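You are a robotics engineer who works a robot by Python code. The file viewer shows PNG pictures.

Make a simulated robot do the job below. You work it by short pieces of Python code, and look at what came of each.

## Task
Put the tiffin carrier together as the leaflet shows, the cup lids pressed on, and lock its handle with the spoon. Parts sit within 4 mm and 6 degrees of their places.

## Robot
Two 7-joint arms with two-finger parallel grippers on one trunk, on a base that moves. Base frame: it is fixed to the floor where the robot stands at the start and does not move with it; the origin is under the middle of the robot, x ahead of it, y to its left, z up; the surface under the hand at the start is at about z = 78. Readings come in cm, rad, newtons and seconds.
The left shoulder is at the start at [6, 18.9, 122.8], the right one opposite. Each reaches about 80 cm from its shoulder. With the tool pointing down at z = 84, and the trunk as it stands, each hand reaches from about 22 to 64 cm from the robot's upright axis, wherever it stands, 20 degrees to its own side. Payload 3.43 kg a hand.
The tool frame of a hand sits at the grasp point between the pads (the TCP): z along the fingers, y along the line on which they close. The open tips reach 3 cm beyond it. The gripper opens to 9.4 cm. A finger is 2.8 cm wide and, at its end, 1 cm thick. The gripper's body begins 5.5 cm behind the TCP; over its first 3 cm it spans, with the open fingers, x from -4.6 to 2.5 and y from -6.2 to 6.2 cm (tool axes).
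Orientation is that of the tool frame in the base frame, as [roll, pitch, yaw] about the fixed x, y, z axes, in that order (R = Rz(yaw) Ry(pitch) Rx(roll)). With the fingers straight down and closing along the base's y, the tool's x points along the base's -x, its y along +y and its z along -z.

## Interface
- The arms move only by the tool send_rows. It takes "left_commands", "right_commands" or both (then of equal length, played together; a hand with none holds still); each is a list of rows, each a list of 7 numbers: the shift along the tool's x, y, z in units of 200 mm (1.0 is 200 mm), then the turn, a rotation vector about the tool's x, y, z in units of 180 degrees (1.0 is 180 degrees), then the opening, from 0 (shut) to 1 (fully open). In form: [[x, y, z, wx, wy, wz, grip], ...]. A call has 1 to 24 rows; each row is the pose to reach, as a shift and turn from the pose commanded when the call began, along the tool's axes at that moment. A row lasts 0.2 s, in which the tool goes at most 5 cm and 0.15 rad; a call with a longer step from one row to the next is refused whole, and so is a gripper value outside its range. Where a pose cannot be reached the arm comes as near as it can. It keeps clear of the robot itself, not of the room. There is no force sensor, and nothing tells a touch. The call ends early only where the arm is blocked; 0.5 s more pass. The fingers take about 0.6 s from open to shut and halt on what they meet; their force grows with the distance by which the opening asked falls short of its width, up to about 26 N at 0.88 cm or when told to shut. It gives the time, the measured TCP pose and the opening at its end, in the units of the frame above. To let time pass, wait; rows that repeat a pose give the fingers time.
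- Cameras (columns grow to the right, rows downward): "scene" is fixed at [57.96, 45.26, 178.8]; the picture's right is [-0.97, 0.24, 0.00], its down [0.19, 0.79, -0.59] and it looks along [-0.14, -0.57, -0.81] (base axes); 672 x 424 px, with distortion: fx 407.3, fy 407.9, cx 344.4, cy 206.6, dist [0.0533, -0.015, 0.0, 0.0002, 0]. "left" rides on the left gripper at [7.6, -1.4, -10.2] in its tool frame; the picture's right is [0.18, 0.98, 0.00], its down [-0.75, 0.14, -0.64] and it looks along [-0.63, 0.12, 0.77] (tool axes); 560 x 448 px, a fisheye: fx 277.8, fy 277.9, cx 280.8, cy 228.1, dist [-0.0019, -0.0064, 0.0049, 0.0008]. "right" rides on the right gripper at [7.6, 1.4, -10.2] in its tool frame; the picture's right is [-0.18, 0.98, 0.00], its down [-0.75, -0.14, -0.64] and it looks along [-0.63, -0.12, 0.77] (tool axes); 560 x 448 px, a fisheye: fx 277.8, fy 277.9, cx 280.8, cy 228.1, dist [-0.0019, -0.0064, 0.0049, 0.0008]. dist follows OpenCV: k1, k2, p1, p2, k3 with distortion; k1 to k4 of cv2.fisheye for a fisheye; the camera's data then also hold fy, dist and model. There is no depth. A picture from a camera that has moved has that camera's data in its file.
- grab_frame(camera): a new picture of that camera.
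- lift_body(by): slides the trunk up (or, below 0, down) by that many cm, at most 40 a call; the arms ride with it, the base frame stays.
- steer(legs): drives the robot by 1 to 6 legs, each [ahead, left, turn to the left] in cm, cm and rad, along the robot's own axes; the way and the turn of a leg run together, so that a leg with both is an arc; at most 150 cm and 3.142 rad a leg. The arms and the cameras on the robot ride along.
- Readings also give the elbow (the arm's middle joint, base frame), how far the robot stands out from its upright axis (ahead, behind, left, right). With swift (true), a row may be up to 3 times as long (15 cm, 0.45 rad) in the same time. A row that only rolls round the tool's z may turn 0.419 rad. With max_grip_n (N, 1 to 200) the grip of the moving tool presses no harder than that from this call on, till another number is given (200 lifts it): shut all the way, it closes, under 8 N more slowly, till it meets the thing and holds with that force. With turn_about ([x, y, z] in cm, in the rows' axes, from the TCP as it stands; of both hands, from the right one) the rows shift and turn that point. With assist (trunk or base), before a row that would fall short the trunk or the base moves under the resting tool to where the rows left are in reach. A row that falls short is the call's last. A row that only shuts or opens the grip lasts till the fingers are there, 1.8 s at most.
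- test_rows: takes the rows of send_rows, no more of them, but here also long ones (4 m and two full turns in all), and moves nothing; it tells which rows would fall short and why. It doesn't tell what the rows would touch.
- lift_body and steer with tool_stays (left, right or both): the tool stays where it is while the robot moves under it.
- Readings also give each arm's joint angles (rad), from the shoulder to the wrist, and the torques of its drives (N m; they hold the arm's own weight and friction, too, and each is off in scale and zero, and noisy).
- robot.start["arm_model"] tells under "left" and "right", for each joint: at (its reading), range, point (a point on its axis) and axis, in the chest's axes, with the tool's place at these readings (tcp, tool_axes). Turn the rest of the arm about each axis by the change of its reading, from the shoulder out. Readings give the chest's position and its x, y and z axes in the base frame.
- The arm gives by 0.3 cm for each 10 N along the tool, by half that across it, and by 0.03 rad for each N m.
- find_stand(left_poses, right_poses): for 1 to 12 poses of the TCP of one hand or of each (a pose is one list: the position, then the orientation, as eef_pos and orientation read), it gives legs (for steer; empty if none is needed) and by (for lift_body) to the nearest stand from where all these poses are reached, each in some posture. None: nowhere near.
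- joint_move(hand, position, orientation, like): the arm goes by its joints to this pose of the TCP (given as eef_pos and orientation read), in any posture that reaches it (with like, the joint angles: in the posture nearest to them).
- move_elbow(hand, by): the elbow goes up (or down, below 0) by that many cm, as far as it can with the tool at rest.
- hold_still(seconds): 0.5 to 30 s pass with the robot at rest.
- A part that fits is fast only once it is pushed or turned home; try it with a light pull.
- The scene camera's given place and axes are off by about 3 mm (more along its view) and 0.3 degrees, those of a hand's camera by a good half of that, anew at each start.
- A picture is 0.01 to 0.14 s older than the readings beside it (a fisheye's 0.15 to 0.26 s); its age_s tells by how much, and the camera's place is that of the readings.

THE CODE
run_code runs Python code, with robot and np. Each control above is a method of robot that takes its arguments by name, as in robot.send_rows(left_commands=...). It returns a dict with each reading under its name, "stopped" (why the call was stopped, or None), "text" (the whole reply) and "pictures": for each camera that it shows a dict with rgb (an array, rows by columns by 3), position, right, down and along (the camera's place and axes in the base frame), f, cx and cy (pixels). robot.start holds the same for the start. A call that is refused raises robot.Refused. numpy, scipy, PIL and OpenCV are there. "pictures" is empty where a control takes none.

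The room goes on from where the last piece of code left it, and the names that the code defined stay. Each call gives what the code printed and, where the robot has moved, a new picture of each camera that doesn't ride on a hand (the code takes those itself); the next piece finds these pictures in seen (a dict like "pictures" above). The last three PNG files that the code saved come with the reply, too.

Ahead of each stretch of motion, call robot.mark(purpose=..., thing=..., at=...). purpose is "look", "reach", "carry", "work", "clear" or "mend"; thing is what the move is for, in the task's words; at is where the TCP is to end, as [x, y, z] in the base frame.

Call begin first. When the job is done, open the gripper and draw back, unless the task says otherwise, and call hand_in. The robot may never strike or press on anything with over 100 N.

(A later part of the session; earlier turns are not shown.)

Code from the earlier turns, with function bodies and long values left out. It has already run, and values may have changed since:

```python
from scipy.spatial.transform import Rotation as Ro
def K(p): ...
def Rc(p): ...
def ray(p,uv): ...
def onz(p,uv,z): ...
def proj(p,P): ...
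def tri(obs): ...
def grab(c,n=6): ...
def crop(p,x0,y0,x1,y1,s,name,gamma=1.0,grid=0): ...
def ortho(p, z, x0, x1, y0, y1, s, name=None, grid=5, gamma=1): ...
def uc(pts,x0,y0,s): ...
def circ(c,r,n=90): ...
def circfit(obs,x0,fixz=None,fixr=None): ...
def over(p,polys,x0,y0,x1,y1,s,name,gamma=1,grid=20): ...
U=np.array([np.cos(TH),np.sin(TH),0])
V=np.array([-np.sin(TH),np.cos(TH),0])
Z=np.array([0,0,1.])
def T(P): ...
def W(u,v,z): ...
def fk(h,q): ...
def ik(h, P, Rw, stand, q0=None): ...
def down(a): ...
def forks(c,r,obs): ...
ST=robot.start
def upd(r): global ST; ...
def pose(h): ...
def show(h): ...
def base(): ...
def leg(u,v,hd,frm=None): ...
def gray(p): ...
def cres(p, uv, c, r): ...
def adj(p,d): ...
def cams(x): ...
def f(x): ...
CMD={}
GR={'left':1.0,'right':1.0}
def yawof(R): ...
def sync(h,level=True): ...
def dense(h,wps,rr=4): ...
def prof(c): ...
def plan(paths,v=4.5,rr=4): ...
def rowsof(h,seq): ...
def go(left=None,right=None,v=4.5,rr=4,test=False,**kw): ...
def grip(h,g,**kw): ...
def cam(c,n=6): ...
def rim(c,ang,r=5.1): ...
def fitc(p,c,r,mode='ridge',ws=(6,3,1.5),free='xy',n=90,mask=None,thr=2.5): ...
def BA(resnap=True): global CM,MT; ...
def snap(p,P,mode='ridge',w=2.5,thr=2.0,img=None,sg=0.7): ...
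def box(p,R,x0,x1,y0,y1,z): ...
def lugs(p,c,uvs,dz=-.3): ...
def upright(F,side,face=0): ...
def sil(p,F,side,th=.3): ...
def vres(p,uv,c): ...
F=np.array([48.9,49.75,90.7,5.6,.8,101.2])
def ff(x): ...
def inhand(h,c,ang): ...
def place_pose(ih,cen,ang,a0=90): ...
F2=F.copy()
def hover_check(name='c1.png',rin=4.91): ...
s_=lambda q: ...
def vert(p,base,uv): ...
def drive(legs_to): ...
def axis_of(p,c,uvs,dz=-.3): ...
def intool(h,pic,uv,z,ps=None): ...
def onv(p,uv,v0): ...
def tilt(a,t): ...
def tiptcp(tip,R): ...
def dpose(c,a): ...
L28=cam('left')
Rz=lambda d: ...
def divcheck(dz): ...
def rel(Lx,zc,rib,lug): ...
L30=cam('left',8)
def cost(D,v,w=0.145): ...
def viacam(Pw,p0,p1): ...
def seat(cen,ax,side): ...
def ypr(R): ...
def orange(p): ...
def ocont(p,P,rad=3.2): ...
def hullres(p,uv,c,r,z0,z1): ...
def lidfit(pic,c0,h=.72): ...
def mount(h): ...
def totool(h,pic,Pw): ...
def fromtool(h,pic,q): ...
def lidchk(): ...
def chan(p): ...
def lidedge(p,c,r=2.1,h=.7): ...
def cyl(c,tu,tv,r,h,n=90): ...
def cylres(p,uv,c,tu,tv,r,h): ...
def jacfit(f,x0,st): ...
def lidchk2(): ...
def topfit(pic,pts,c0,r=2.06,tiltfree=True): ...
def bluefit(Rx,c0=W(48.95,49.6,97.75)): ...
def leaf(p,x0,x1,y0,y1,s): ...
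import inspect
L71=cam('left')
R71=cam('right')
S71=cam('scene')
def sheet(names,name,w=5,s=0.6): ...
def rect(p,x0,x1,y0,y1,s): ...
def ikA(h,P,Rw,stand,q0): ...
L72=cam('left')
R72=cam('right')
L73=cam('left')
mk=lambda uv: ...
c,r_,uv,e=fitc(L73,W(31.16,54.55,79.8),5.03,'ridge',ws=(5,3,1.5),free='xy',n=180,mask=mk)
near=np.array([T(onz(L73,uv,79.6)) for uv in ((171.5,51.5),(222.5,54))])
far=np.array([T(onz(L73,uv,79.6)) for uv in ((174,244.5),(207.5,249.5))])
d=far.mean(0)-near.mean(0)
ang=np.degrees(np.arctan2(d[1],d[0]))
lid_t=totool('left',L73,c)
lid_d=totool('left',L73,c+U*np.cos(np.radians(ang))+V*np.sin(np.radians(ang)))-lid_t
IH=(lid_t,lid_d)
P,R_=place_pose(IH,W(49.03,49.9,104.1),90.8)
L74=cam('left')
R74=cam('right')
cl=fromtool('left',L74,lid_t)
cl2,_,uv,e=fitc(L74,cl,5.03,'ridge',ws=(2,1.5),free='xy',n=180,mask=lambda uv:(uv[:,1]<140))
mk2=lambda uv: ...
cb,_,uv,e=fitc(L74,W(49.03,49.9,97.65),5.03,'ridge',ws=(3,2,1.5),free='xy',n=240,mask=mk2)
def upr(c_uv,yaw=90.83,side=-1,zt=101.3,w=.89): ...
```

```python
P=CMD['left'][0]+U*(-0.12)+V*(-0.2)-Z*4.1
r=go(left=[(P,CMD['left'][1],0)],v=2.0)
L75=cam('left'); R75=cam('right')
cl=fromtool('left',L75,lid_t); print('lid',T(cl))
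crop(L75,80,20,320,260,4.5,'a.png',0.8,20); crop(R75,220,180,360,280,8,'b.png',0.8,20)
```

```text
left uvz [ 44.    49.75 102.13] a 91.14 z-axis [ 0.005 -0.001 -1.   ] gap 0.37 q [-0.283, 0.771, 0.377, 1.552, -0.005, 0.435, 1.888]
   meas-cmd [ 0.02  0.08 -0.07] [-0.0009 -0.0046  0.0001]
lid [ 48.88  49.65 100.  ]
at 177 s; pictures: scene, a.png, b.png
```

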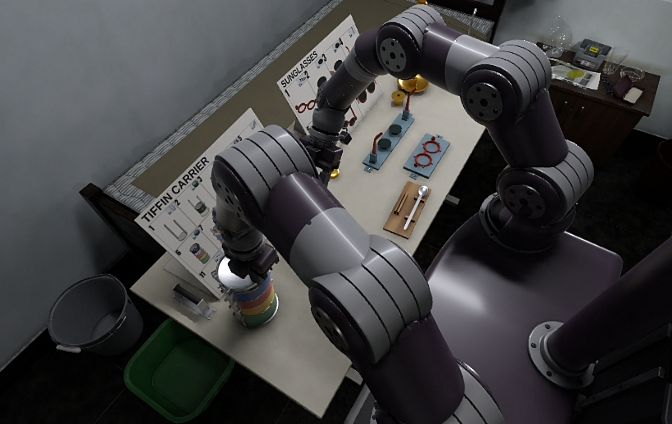

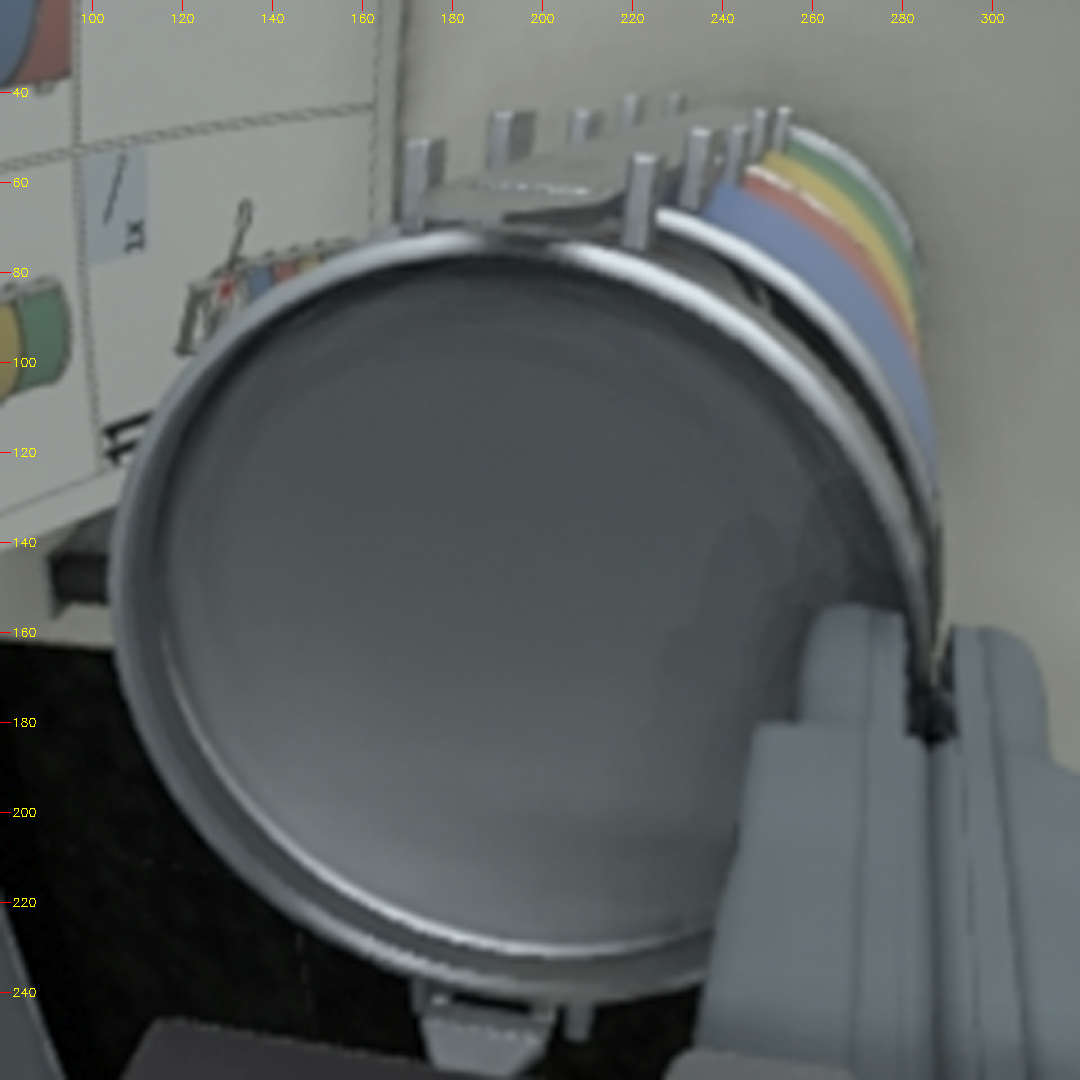

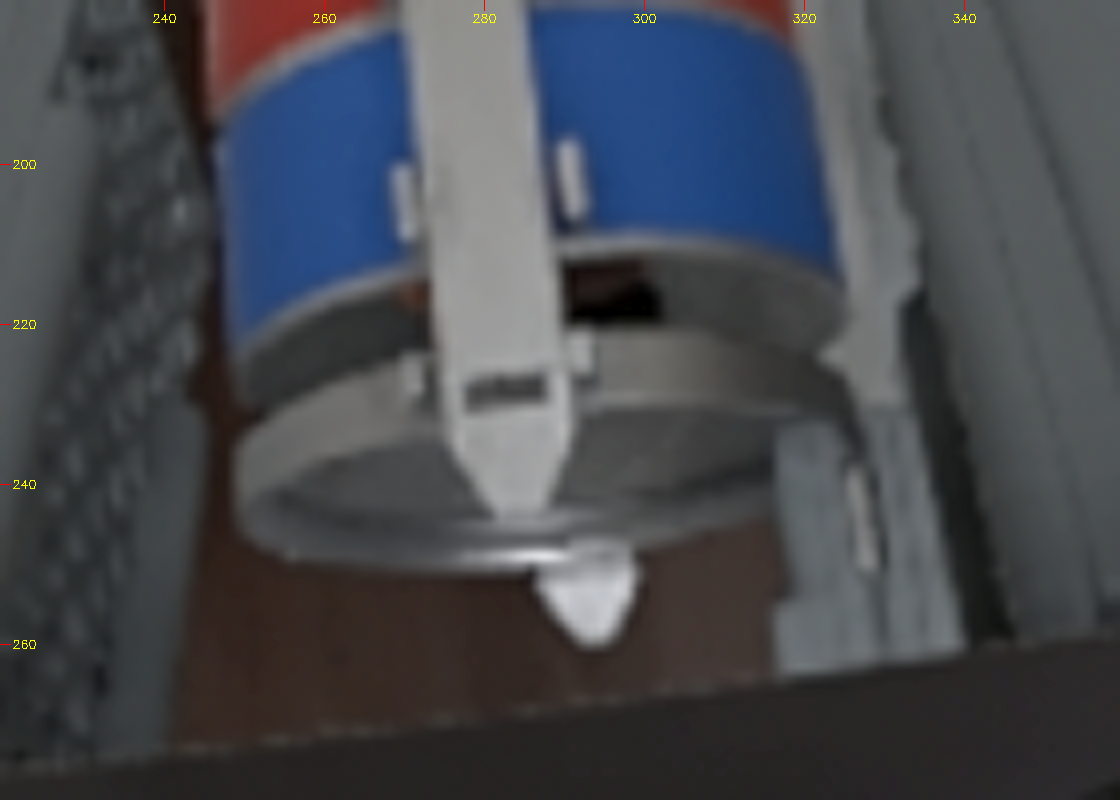

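```python
mk2=lambda uv:((uv[:,0]>228)&(uv[:,1]<125)&(uv[:,0]<292))
cb,_,uv,e=fitc(L75,W(48.9,49.66,97.65),5.03,'ridge',ws=(2,1.5),free='xy',n=240,mask=mk2); print('blue',T(cb),e,len(uv))
print('lid lugs',[T(onz(L75,p_,T(cl)[2]-.2)) for p_ in ((172.5,51),(222.7,54))])
print('blue lugs',[T(onz(L75,p_,97.3)) for p_ in ((191,45),(235,48.5))])
over(L75,[circ(cb,4.91,90),circ(cb,5.15,90),circ(cl,5.15,90),circ(cl-Z*1.8,4.7,90)],150,20,310,140,7,'a.png',0.8)
over(R75,[circ(W(49,49.7,97.65),5.15,90),circ(W(49.05,49.7,100),5.15,90),circ(W(49.05,49.7,98.2),5.0,90)],220,180,360,280,8,'b.png',0.8)
```

```text
blue [49.1  49.69 97.65] 0.12 5
lid lugs [array([50.15, 43.62, 99.8 ]), array([47.83, 43.58, 99.8 ])]
blue lugs [array([50.08, 43.49, 97.3 ]), array([47.71, 43.46, 97.3 ])]
at 177 s; pictures: a.png, b.png
```

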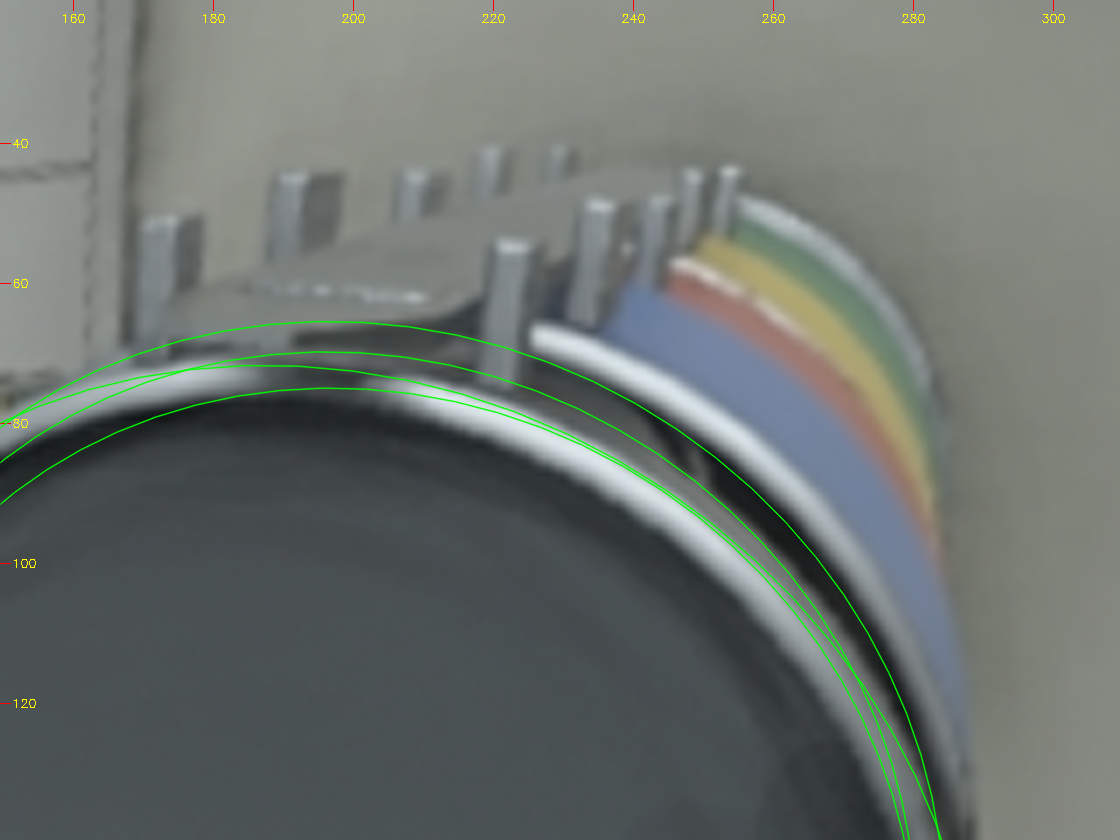

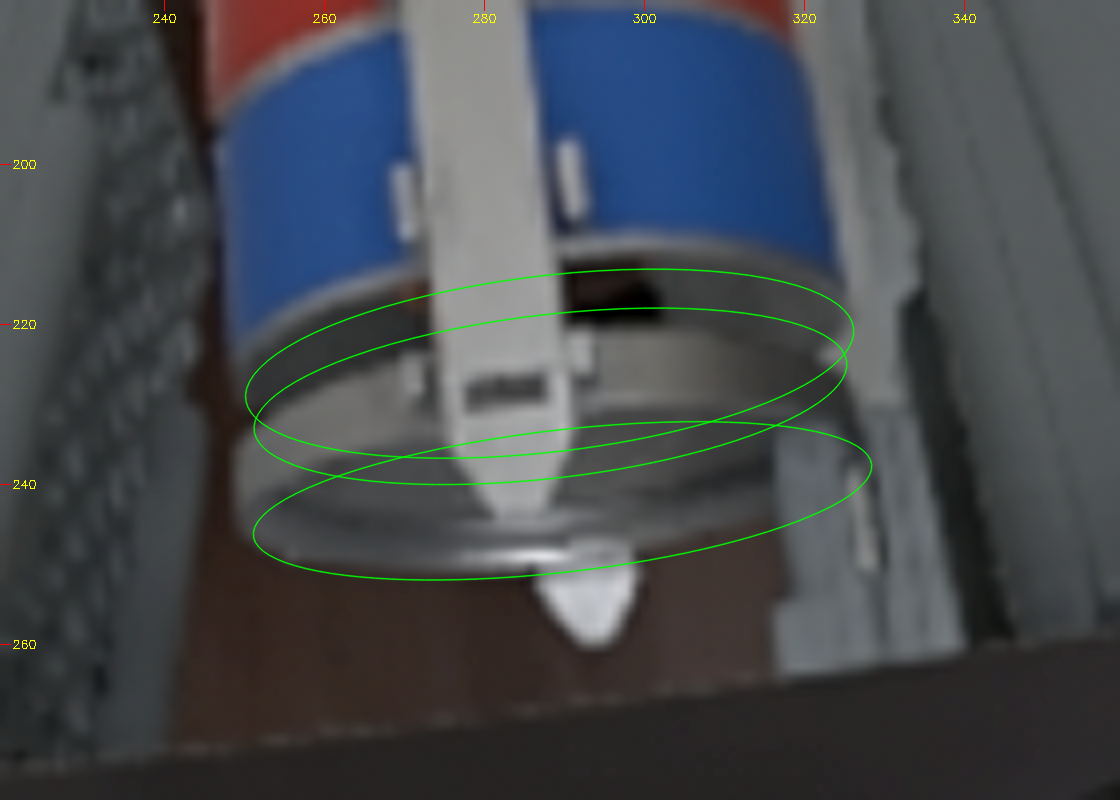

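```python
cb,_,uv,e=fitc(L75,W(48.8,49.5,97.65),5.03,'ridge',ws=(3,2,1.5),free='xy',n=240,mask=mk2); print('blue',T(cb),e,len(uv))
dd=T(cb)-T(cl); print(dd)
du,dv=np.clip(dd[:2],-.15,.15)*0.7
P=CMD['left'][0]+U*du+V*dv-Z*1.45
r=go(left=[(P,CMD['left'][1],0)],v=1.0)
L76=cam('left'); R76=cam('right')
cl=fromtool('left',L76,lid_t); print('lid',T(cl))
crop(L76,80,20,320,260,4.5,'a.png',0.8,20); crop(R76,220,180,360,280,8,'b.png',0.8,20)
print(ST['left_joint torques'])
```

```text
blue [48.9  49.41 97.65] 0.18 35
[ 0.02 -0.24 -2.35]
left uvz [ 43.91  49.61 101.09] a 91.26 z-axis [ 0.006  0.001 -1.   ] gap 0.36 q [-0.284, 0.803, 0.38, 1.529, -0.009, 0.422, 1.894]
   meas-cmd [-0.07  0.04  0.34] [ 0.0011 -0.0056  0.0021]
lid [48.86 49.58 98.86]
[0.74, -10.65, -6.92, -2.66, -0.01, -0.3, -0.05]
at 178 s; pictures: scene, a.png, b.png
```

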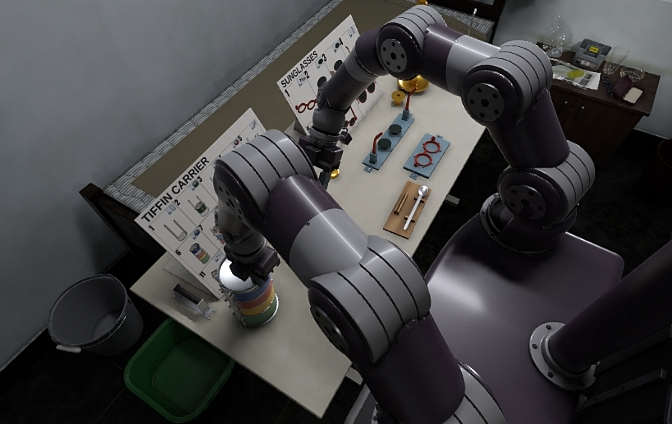

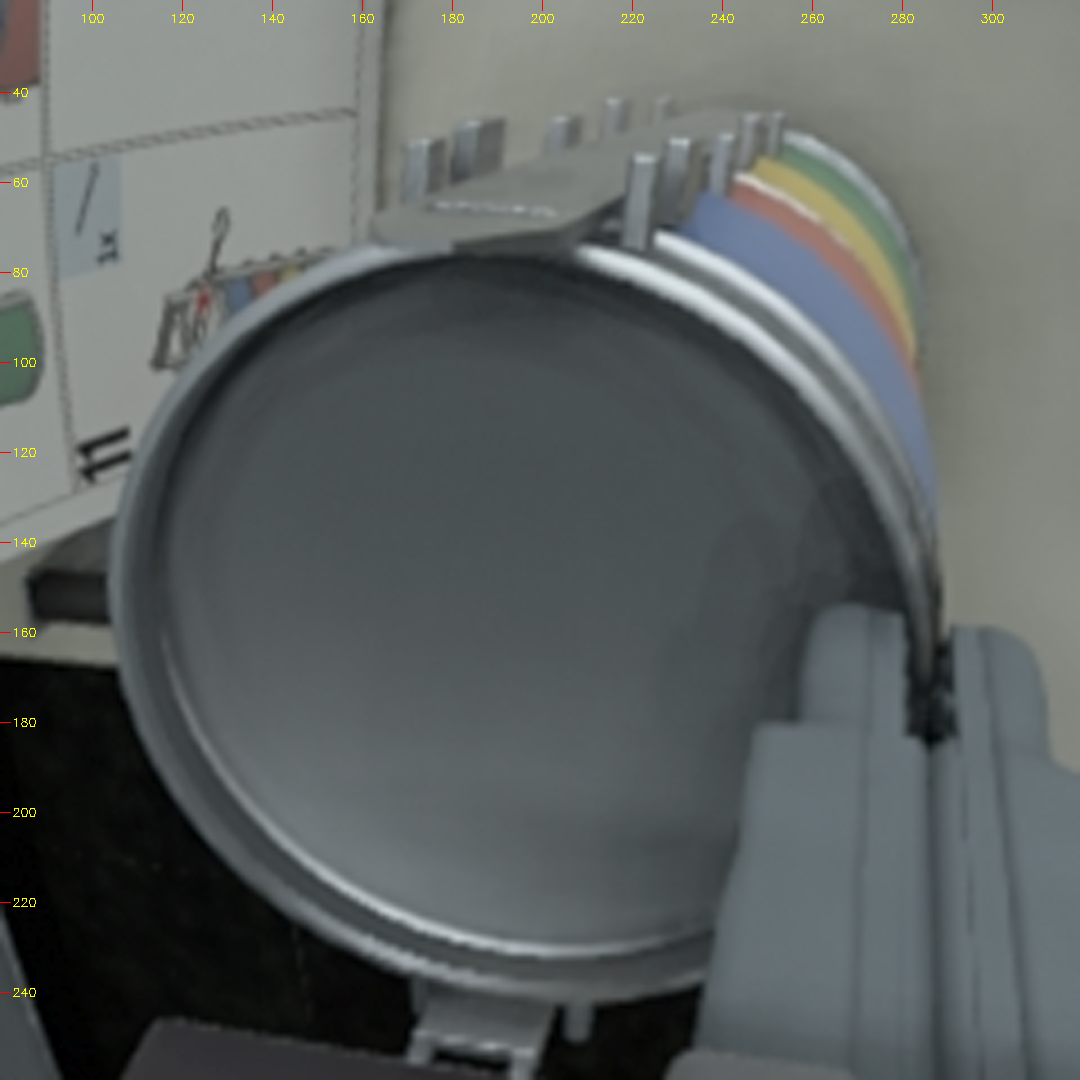

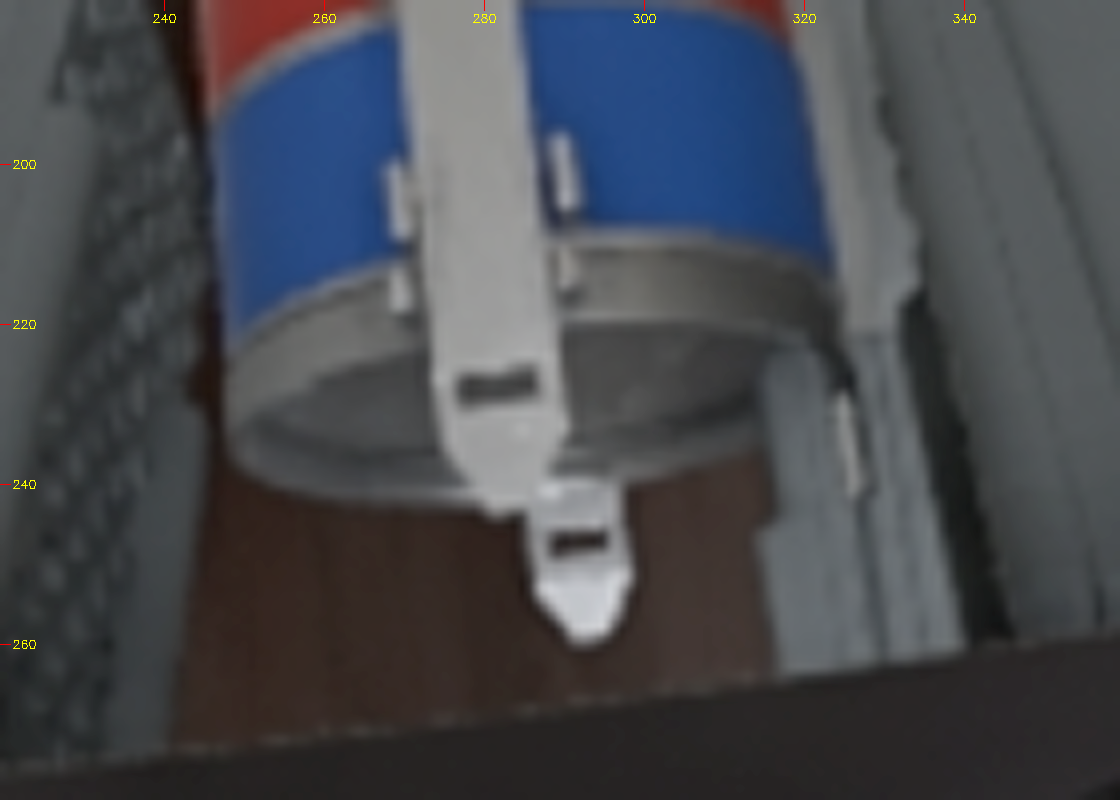

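```python
S76=cam('scene')
print('basin rim',[T(onz(S76,p_,z)).round(0) for p_ in ((232,365),(180,420),(126,378),(170,320)) for z in (0,20)])
q0=np.array([.3,1.2,.4,1.,0,.6,0.])
for stand in [(-0.3,43.5,-25,131),(-0.3,43.5,-25,128),(-0.3,44,-28,131)]:
    print(stand)
    for nm,P,R_ in [('grasp',W(62,58,85.6),down(1)),('hover',W(62,58,91),down(1)),('high',W(58,57,112),down(20)),('over',W(49,49,112.5),down(91)),('place',W(49,49,106.3),down(91))]:
        print('  ',nm,ikA('left',P,R_,stand,q0))
```

```text
basin rim [array([73., 57.,  0.]), array([65., 59., 20.]), array([76., 83.,  0.]), array([69., 82., 20.]), array([106.,  83.,   0.]), array([95., 82., 20.]), array([109.,  57.,   0.]), array([98., 59., 20.])]
(-0.3, 43.5, -25, 131)
   grasp ([0.43, 1.41, 0.5, 0.56, -0.0, 0.67, 0.02], 0.0)
   hover ([0.43, 1.21, 0.5, 0.79, -0.0, 0.64, 0.02], 0.0)
   high ([0.41, 0.55, 0.5, 1.32, -0.0, 0.77, 0.37], 0.0)
   over ([0.19, 0.44, 0.33, 1.83, 0.0, 0.54, 1.84], 0.0)
   place ([0.19, 0.52, 0.5, 1.71, 0.0, 0.41, 1.84], 0.0)
(-0.3, 43.5, -25, 128)
   grasp ([0.43, 1.29, 0.5, 0.71, -0.0, 0.65, 0.02], 0.0)
   hover ([0.43, 1.11, 0.5, 0.88, -0.0, 0.65, 0.02], 0.0)
   high ([0.41, 0.49, 0.5, 1.31, -0.0, 0.84, 0.37], 0.0)
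   over ([0.19, 0.29, 0.48, 1.72, 0.0, 0.66, 1.84], 0.0)
   place ([0.19, 0.44, 0.5, 1.72, 0.0, 0.49, 1.84], 0.0)
(-0.3, 44, -28, 131)
   grasp ([0.49, 1.38, 0.5, 0.64, -0.0, 0.62, 0.02], 0.0)
   hover ([0.49, 1.19, 0.5, 0.85, -0.0, 0.6, 0.02], 0.0)
   high ([0.47, 0.53, 0.5, 1.37, -0.0, 0.75, 0.37], 0.0)
   over ([0.24, 0.34, 0.49, 1.76, -0.0, 0.55, 1.84], 0.0)
   place ([0.24, 0.51, 0.5, 1.75, -0.0, 0.39, 1.84], 0.0)
at 178 s; pictures: none, as the robot has not moved
```

```python
Pc,Rc_=CMD['left']
E=W(49,57,108)
robot.mark(purpose='clear',thing='steel lid',at=E.tolist())
r=upd(robot.send_rows(left_commands=[[0,0,-0.2/20,0,0,0,0.22]]*2)); CMD['left'][0]=Pc+Z*0.2; GR['left']=0.22; show('left')
if ST['left_finger_gap']>1.5:
    r=go(left=[(Pc+Z*5.5,Rc_,0.22,2),(E,down(45),0.36)])
L77=cam('left'); R77=cam('right')
crop(L77,0,0,560,448,2,'a.png',0.8,40); crop(R77,220,180,360,280,8,'b.png',0.8,20)
```

```text
left uvz [ 44.09  49.75 100.93] a 91.26 z-axis [ 0.005  0.001 -1.   ] gap 2.07 q [-0.284, 0.805, 0.382, 1.531, -0.009, 0.419, 1.892]
left uvz [ 48.89  57.1  107.99] a 45.24 z-axis [-0.001  0.001 -1.   ] gap 3.38 q [-0.093, 0.737, 0.286, 1.468, 0.002, 0.651, 0.89]
   meas-cmd [-0.11  0.1  -0.01] [0.0011 0.0011 0.0041]
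at 182 s; pictures: scene, a.png, b.png
```

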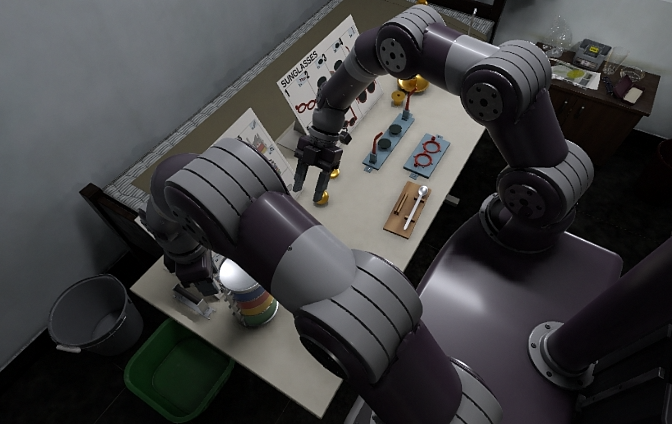

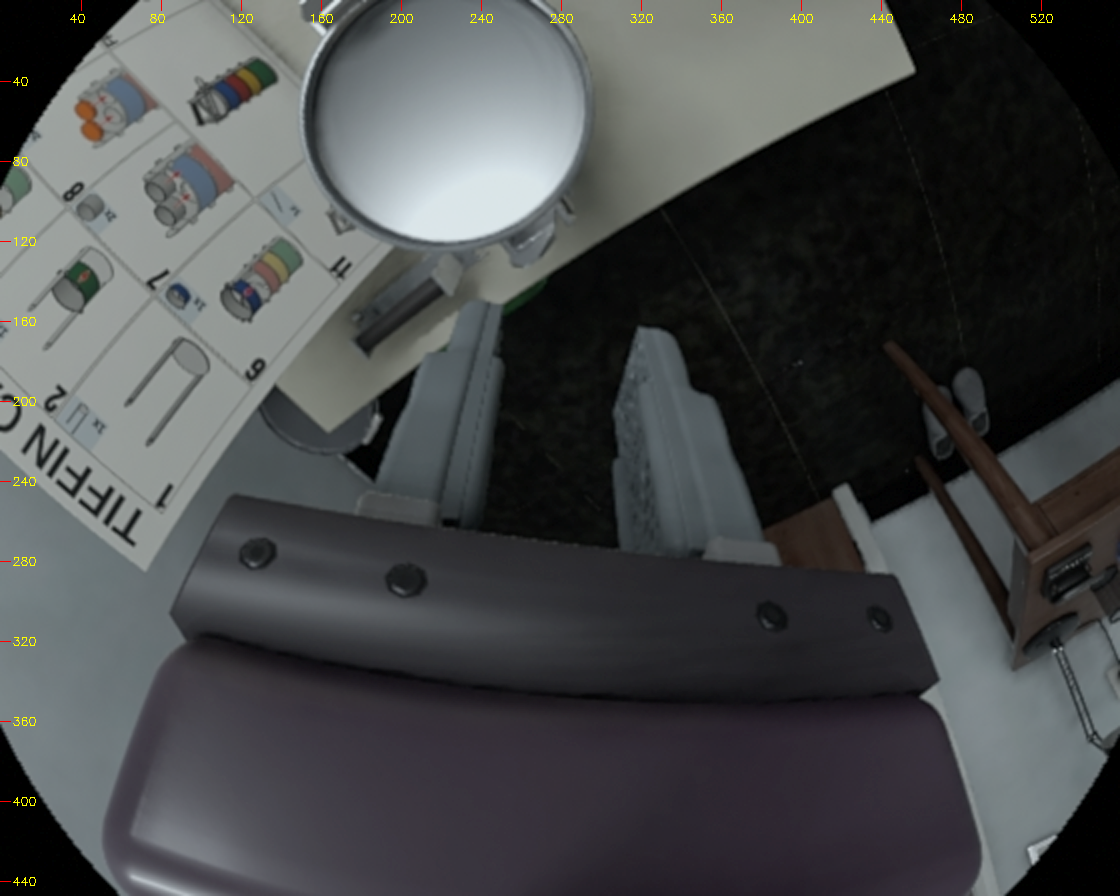

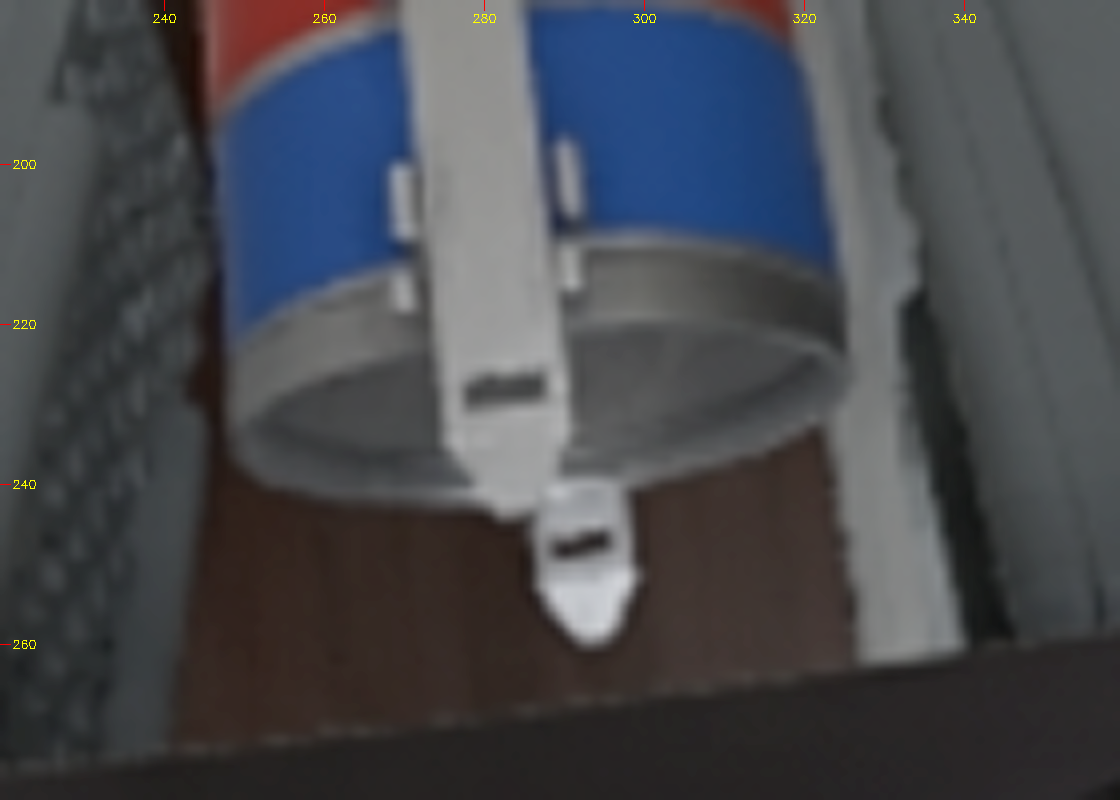

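```python
robot.mark(purpose='reach',thing='handle',at=W(62,58,85.6).tolist())
oldR=pose('right'); oldL=pose('left')
r=upd(robot.steer(legs=[leg(-0.3,44,-27)],tool_stays='left')); base(); print(r['text'][:300])
p,R_=pose('right'); dy=np.radians(yawof(R_)-yawof(oldR[1])); Rz_=Ro.from_euler('z',dy).as_matrix()
CMD['right']=[p-Rz_@(oldR[0]-CMD['right'][0]),Rz_@CMD['right'][1]]
show('left'); show('right'); print(T(CMD['left'][0]))
L78=cam('left'); S78=cam('scene'); R78=cam('right')
crop(L78,120,90,300,230,6,'a.png',0.8,20); crop(R78,0,0,560,448,2,'b.png',0.8,40)
```

```text
base [-0.3  44.37] -27.38 chest [-1.0000e-02  4.4380e+01  1.3094e+02]
time_s: 186.5
left_eef_pos: [75.06, 4.99, 107.96]
left_orientation: [3.14, -0.001, 3.126]
left_finger_gap: 3.38
left_joint angles: [0.438, 0.452, 0.454, 1.845, 0.003, 0.389, 0.815]
left_joint torques: [0.21, -11.45, -8.37, -2.84, -0.1, 0.22, 0.02]
left_elbow: [65.58, 15.0, 152.35]
right_eef_pos: [30
left uvz [ 49.05  57.03 107.96] a 44.61 z-axis [-0.002  0.    -1.   ] gap 3.38 q [0.438, 0.452, 0.454, 1.845, 0.003, 0.389, 0.815]
right uvz [ 36.27   6.88 104.06] a 64.07 z-axis [ 0.243  0.504 -0.829] gap 4.74 q [0.206, 0.752, 0.649, 1.161, 0.77, 0.899, -2.393]
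[ 49.  57. 108.]
at 187 s; pictures: scene, a.png, b.png
```

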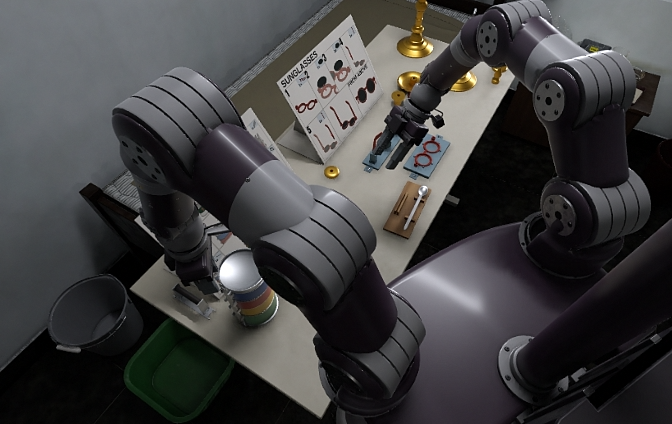

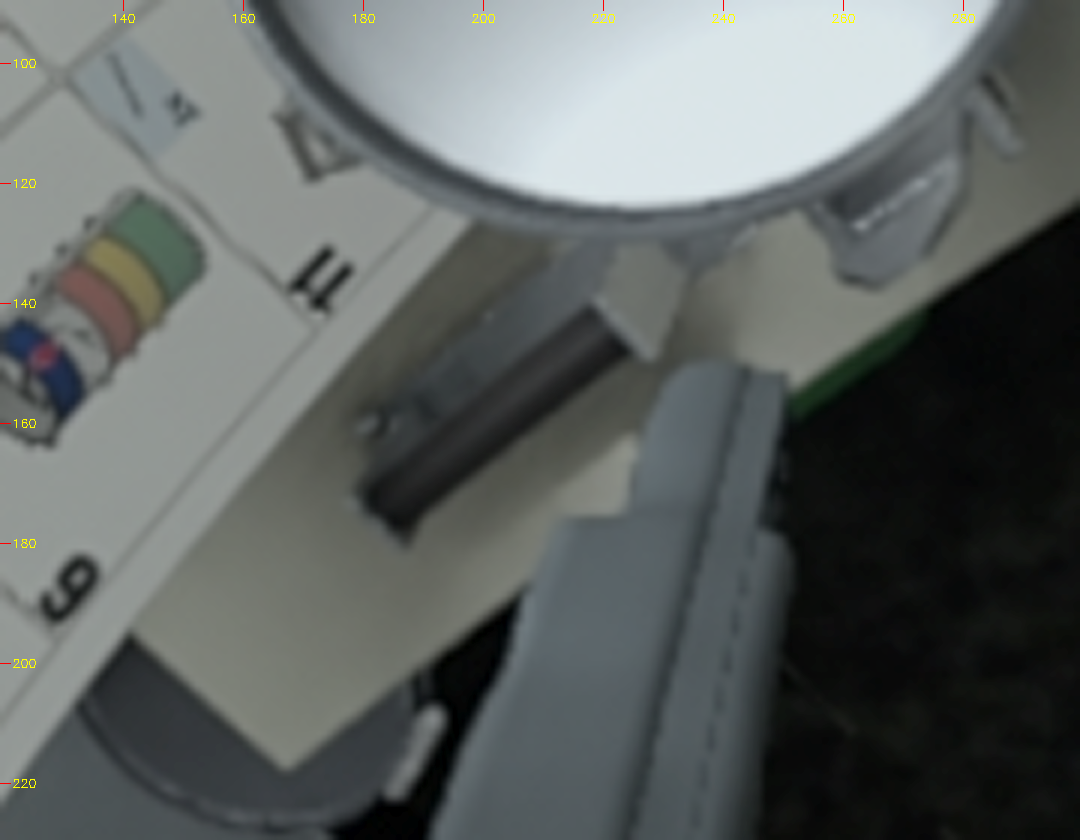

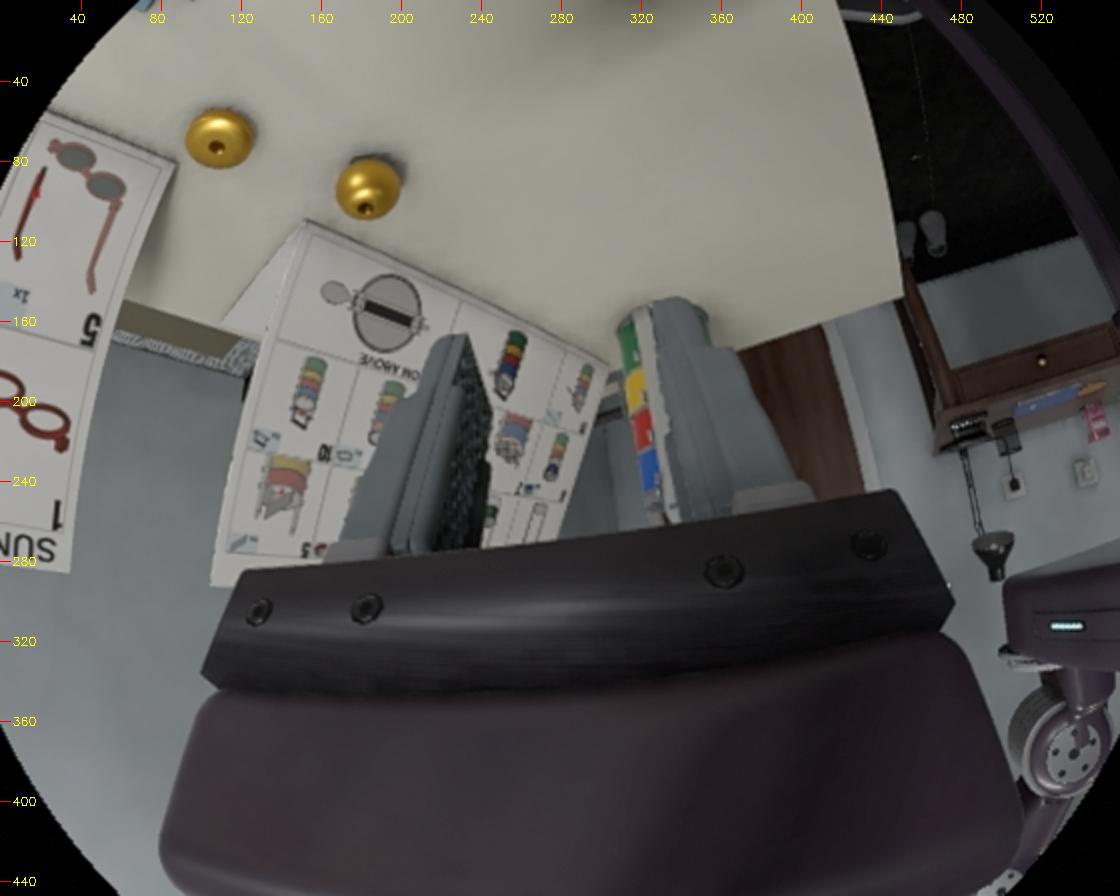

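```python
sync('left',False)
pts={'postNL':[(L28,(204.9,56.5)),(L30,(193.7,38.9)),(S71,(196.7,304.1)),(L78,(228,149))],
'postNR':[(L28,(224.1,57.3)),(L30,(216.9,39.5)),(S71,(202.3,298.5)),(L78,(218,139.5))],
'postFL':[(S71,(172.1,288.7)),(L78,(187.3,180.5)),(R71,(162.3,198.5))],
'postFR':[(S71,(177.5,283.1)),(L78,(178,172.5)),(R71,(158.3,188.3))],
'leafTL':[(L77,(72.5,285)),(R71,(40.8,295.3)),(S71,(133.5,219.5))]}
for k,o_ in pts.items():
    X,e=tri(o_); print(k,T(X),e)
```

```text
postNL [58.67 58.67 85.03] [0.18, 0.08, 0.09, 0.14]
postNR [59.   56.86 84.42] [0.17, 0.11, 0.21, 0.07]
postFL [66.92 58.75 84.58] [0.12, 0.08, 0.19]
postFR [66.86 56.96 84.68] [0.16, 0.13, 0.1]
leafTL [ 72.94  54.59 104.94] [0.2, 0.15, 0.06]
at 187 s; pictures: none, as the robot has not moved
```

```python
def toolpose(h,pic):
    o_,Rm=mount(h); R_=Rc(pic)@Rm.T; return pic['position']-R_@o_,R_
p71,R71_=toolpose('left',L71); p72,R72_=toolpose('left',L72)
def tl(p,R_,q): return np.array([p+R_@np.array(a,float) for a in q])
axes=[[(0,0,3),(0,0,-25)],[(7.6,-1.4,-10.2)],[(0,-1.4,-10.2),(12,-1.4,-10.2)],[(11,-1.4,-8),(11,-1.4,-18)]]
over(R71,[tl(p71,R71_,a) for a in axes],400,130,560,300,6,'a.png',0.6)
over(R72,[tl(p72,R72_,a) for a in axes],350,120,470,260,7,'b.png',0.6)
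pR,RR=toolpose('right',R78)
over(S78,[tl(pR,RR,a) for a in [[(0,0,3),(0,0,-25)],[(7.6,1.4,-10.2)],[(0,1.4,-10.2),(12,1.4,-10.2)]]],360,70,470,180,8,'c.png',0.6)
```

```text
at 187 s; pictures: a.png, b.png, c.png
```

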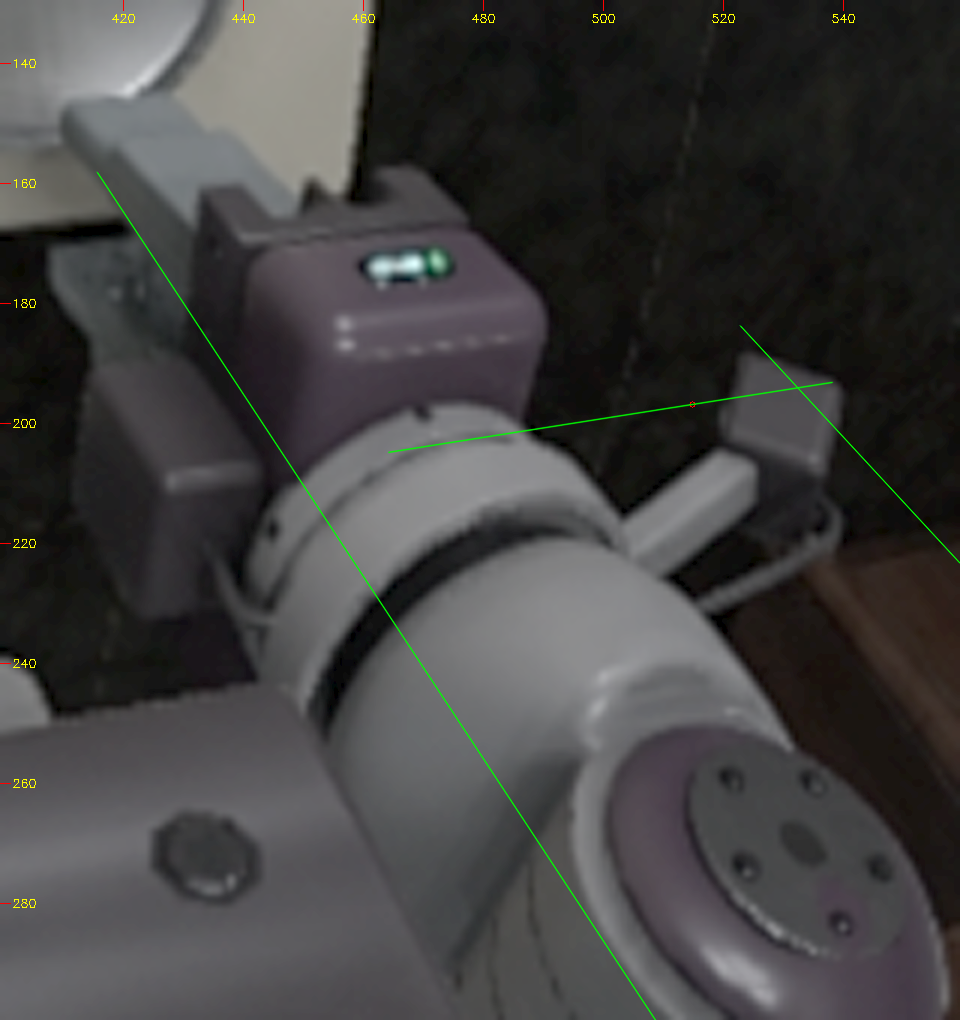

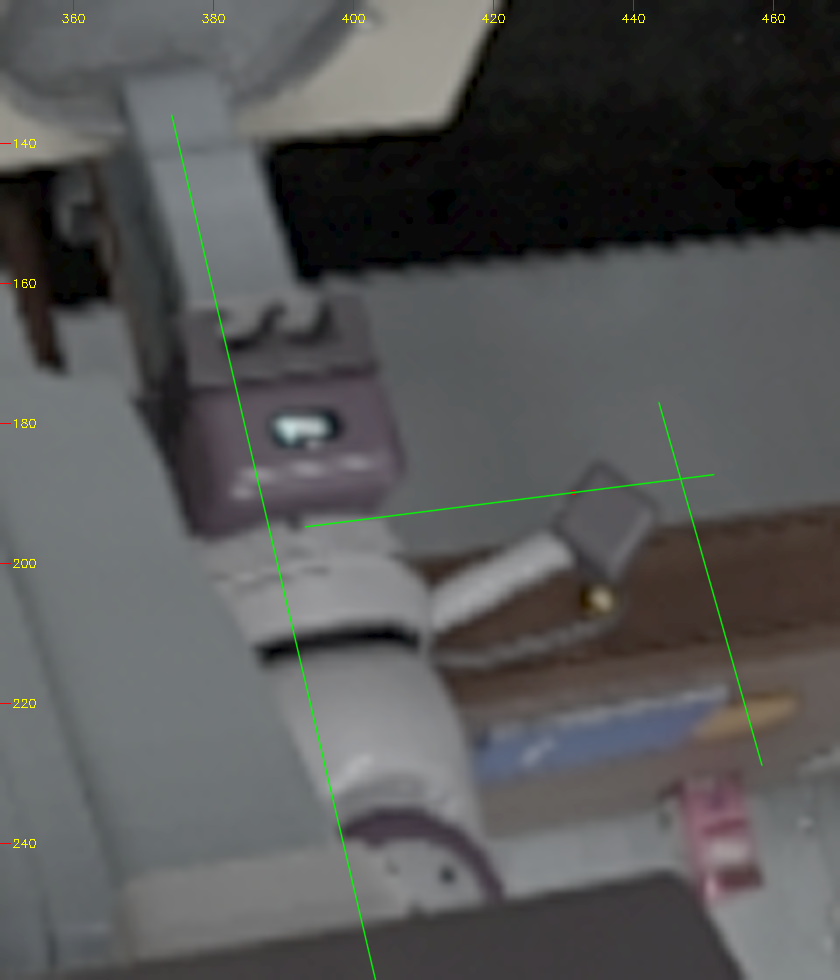

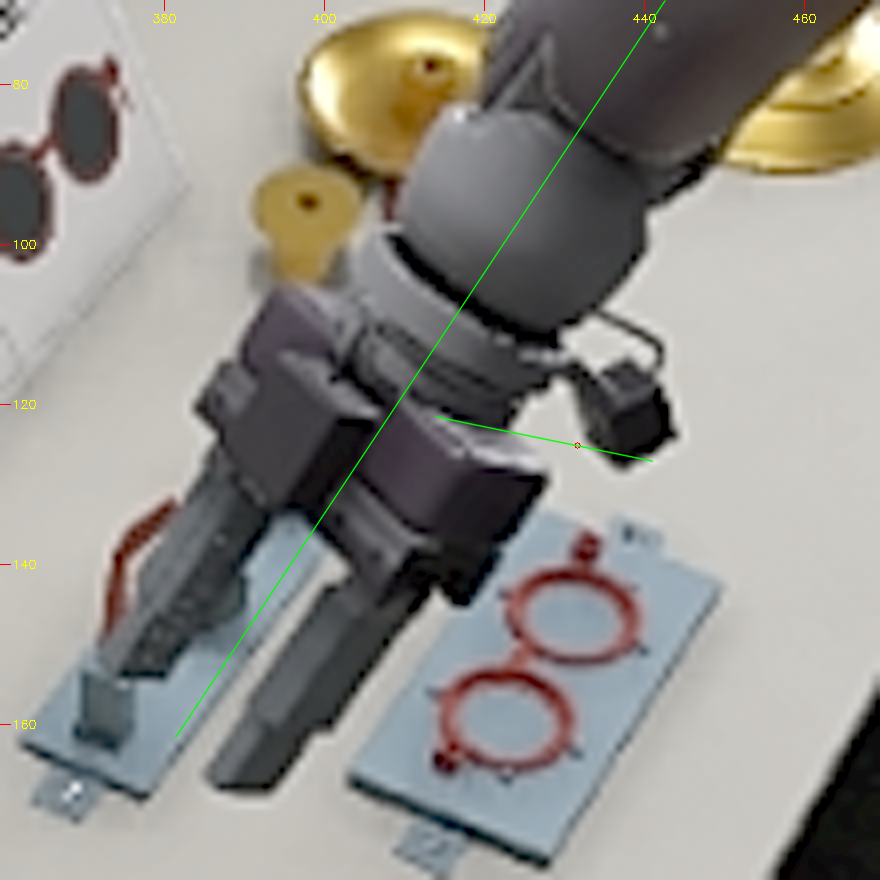

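```python
def lean(a,f): return down(a)@Ro.from_euler('x',f,degrees=True).as_matrix()
Rh=lean(0.7,15); print(T(Rh[:,2]*100)/100)
bar=W(62.4,57.8,83.8); Pg=bar-2.0*Rh[:,2]; Ph=Pg-5.0*Rh[:,2]; print(T(Pg),T(Ph))
go(left=[(W(58,61,103),lean(8,12),0.32),(Ph,Rh,0.32),(Pg,Rh,0.32)],test=True)
robot.mark(purpose='reach',thing='handle',at=Pg.tolist())
r=go(left=[(W(58,61,103),lean(8,12),0.32),(Ph,Rh,0.32)])
L79=cam('left'); crop(L79,0,0,560,448,2,'a.png',0.8,40); crop(L79,200,60,380,260,5,'b.png',0.7,20)
```

```text
[ 0.0032 -0.2588 -0.9659]
[62.39 58.32 85.73] [62.38 59.61 90.56]
10 every row is in reach
left uvz [62.6  59.1  90.67] a 0.53 z-axis [ 0.003 -0.26  -0.966] gap 2.99 q [0.606, 1.293, 0.325, 0.939, 0.436, 0.66, -0.473]
   meas-cmd [ 0.23 -0.51  0.11] [-0.0008 -0.001  -0.0027]
at 190 s; pictures: scene, a.png, b.png
```

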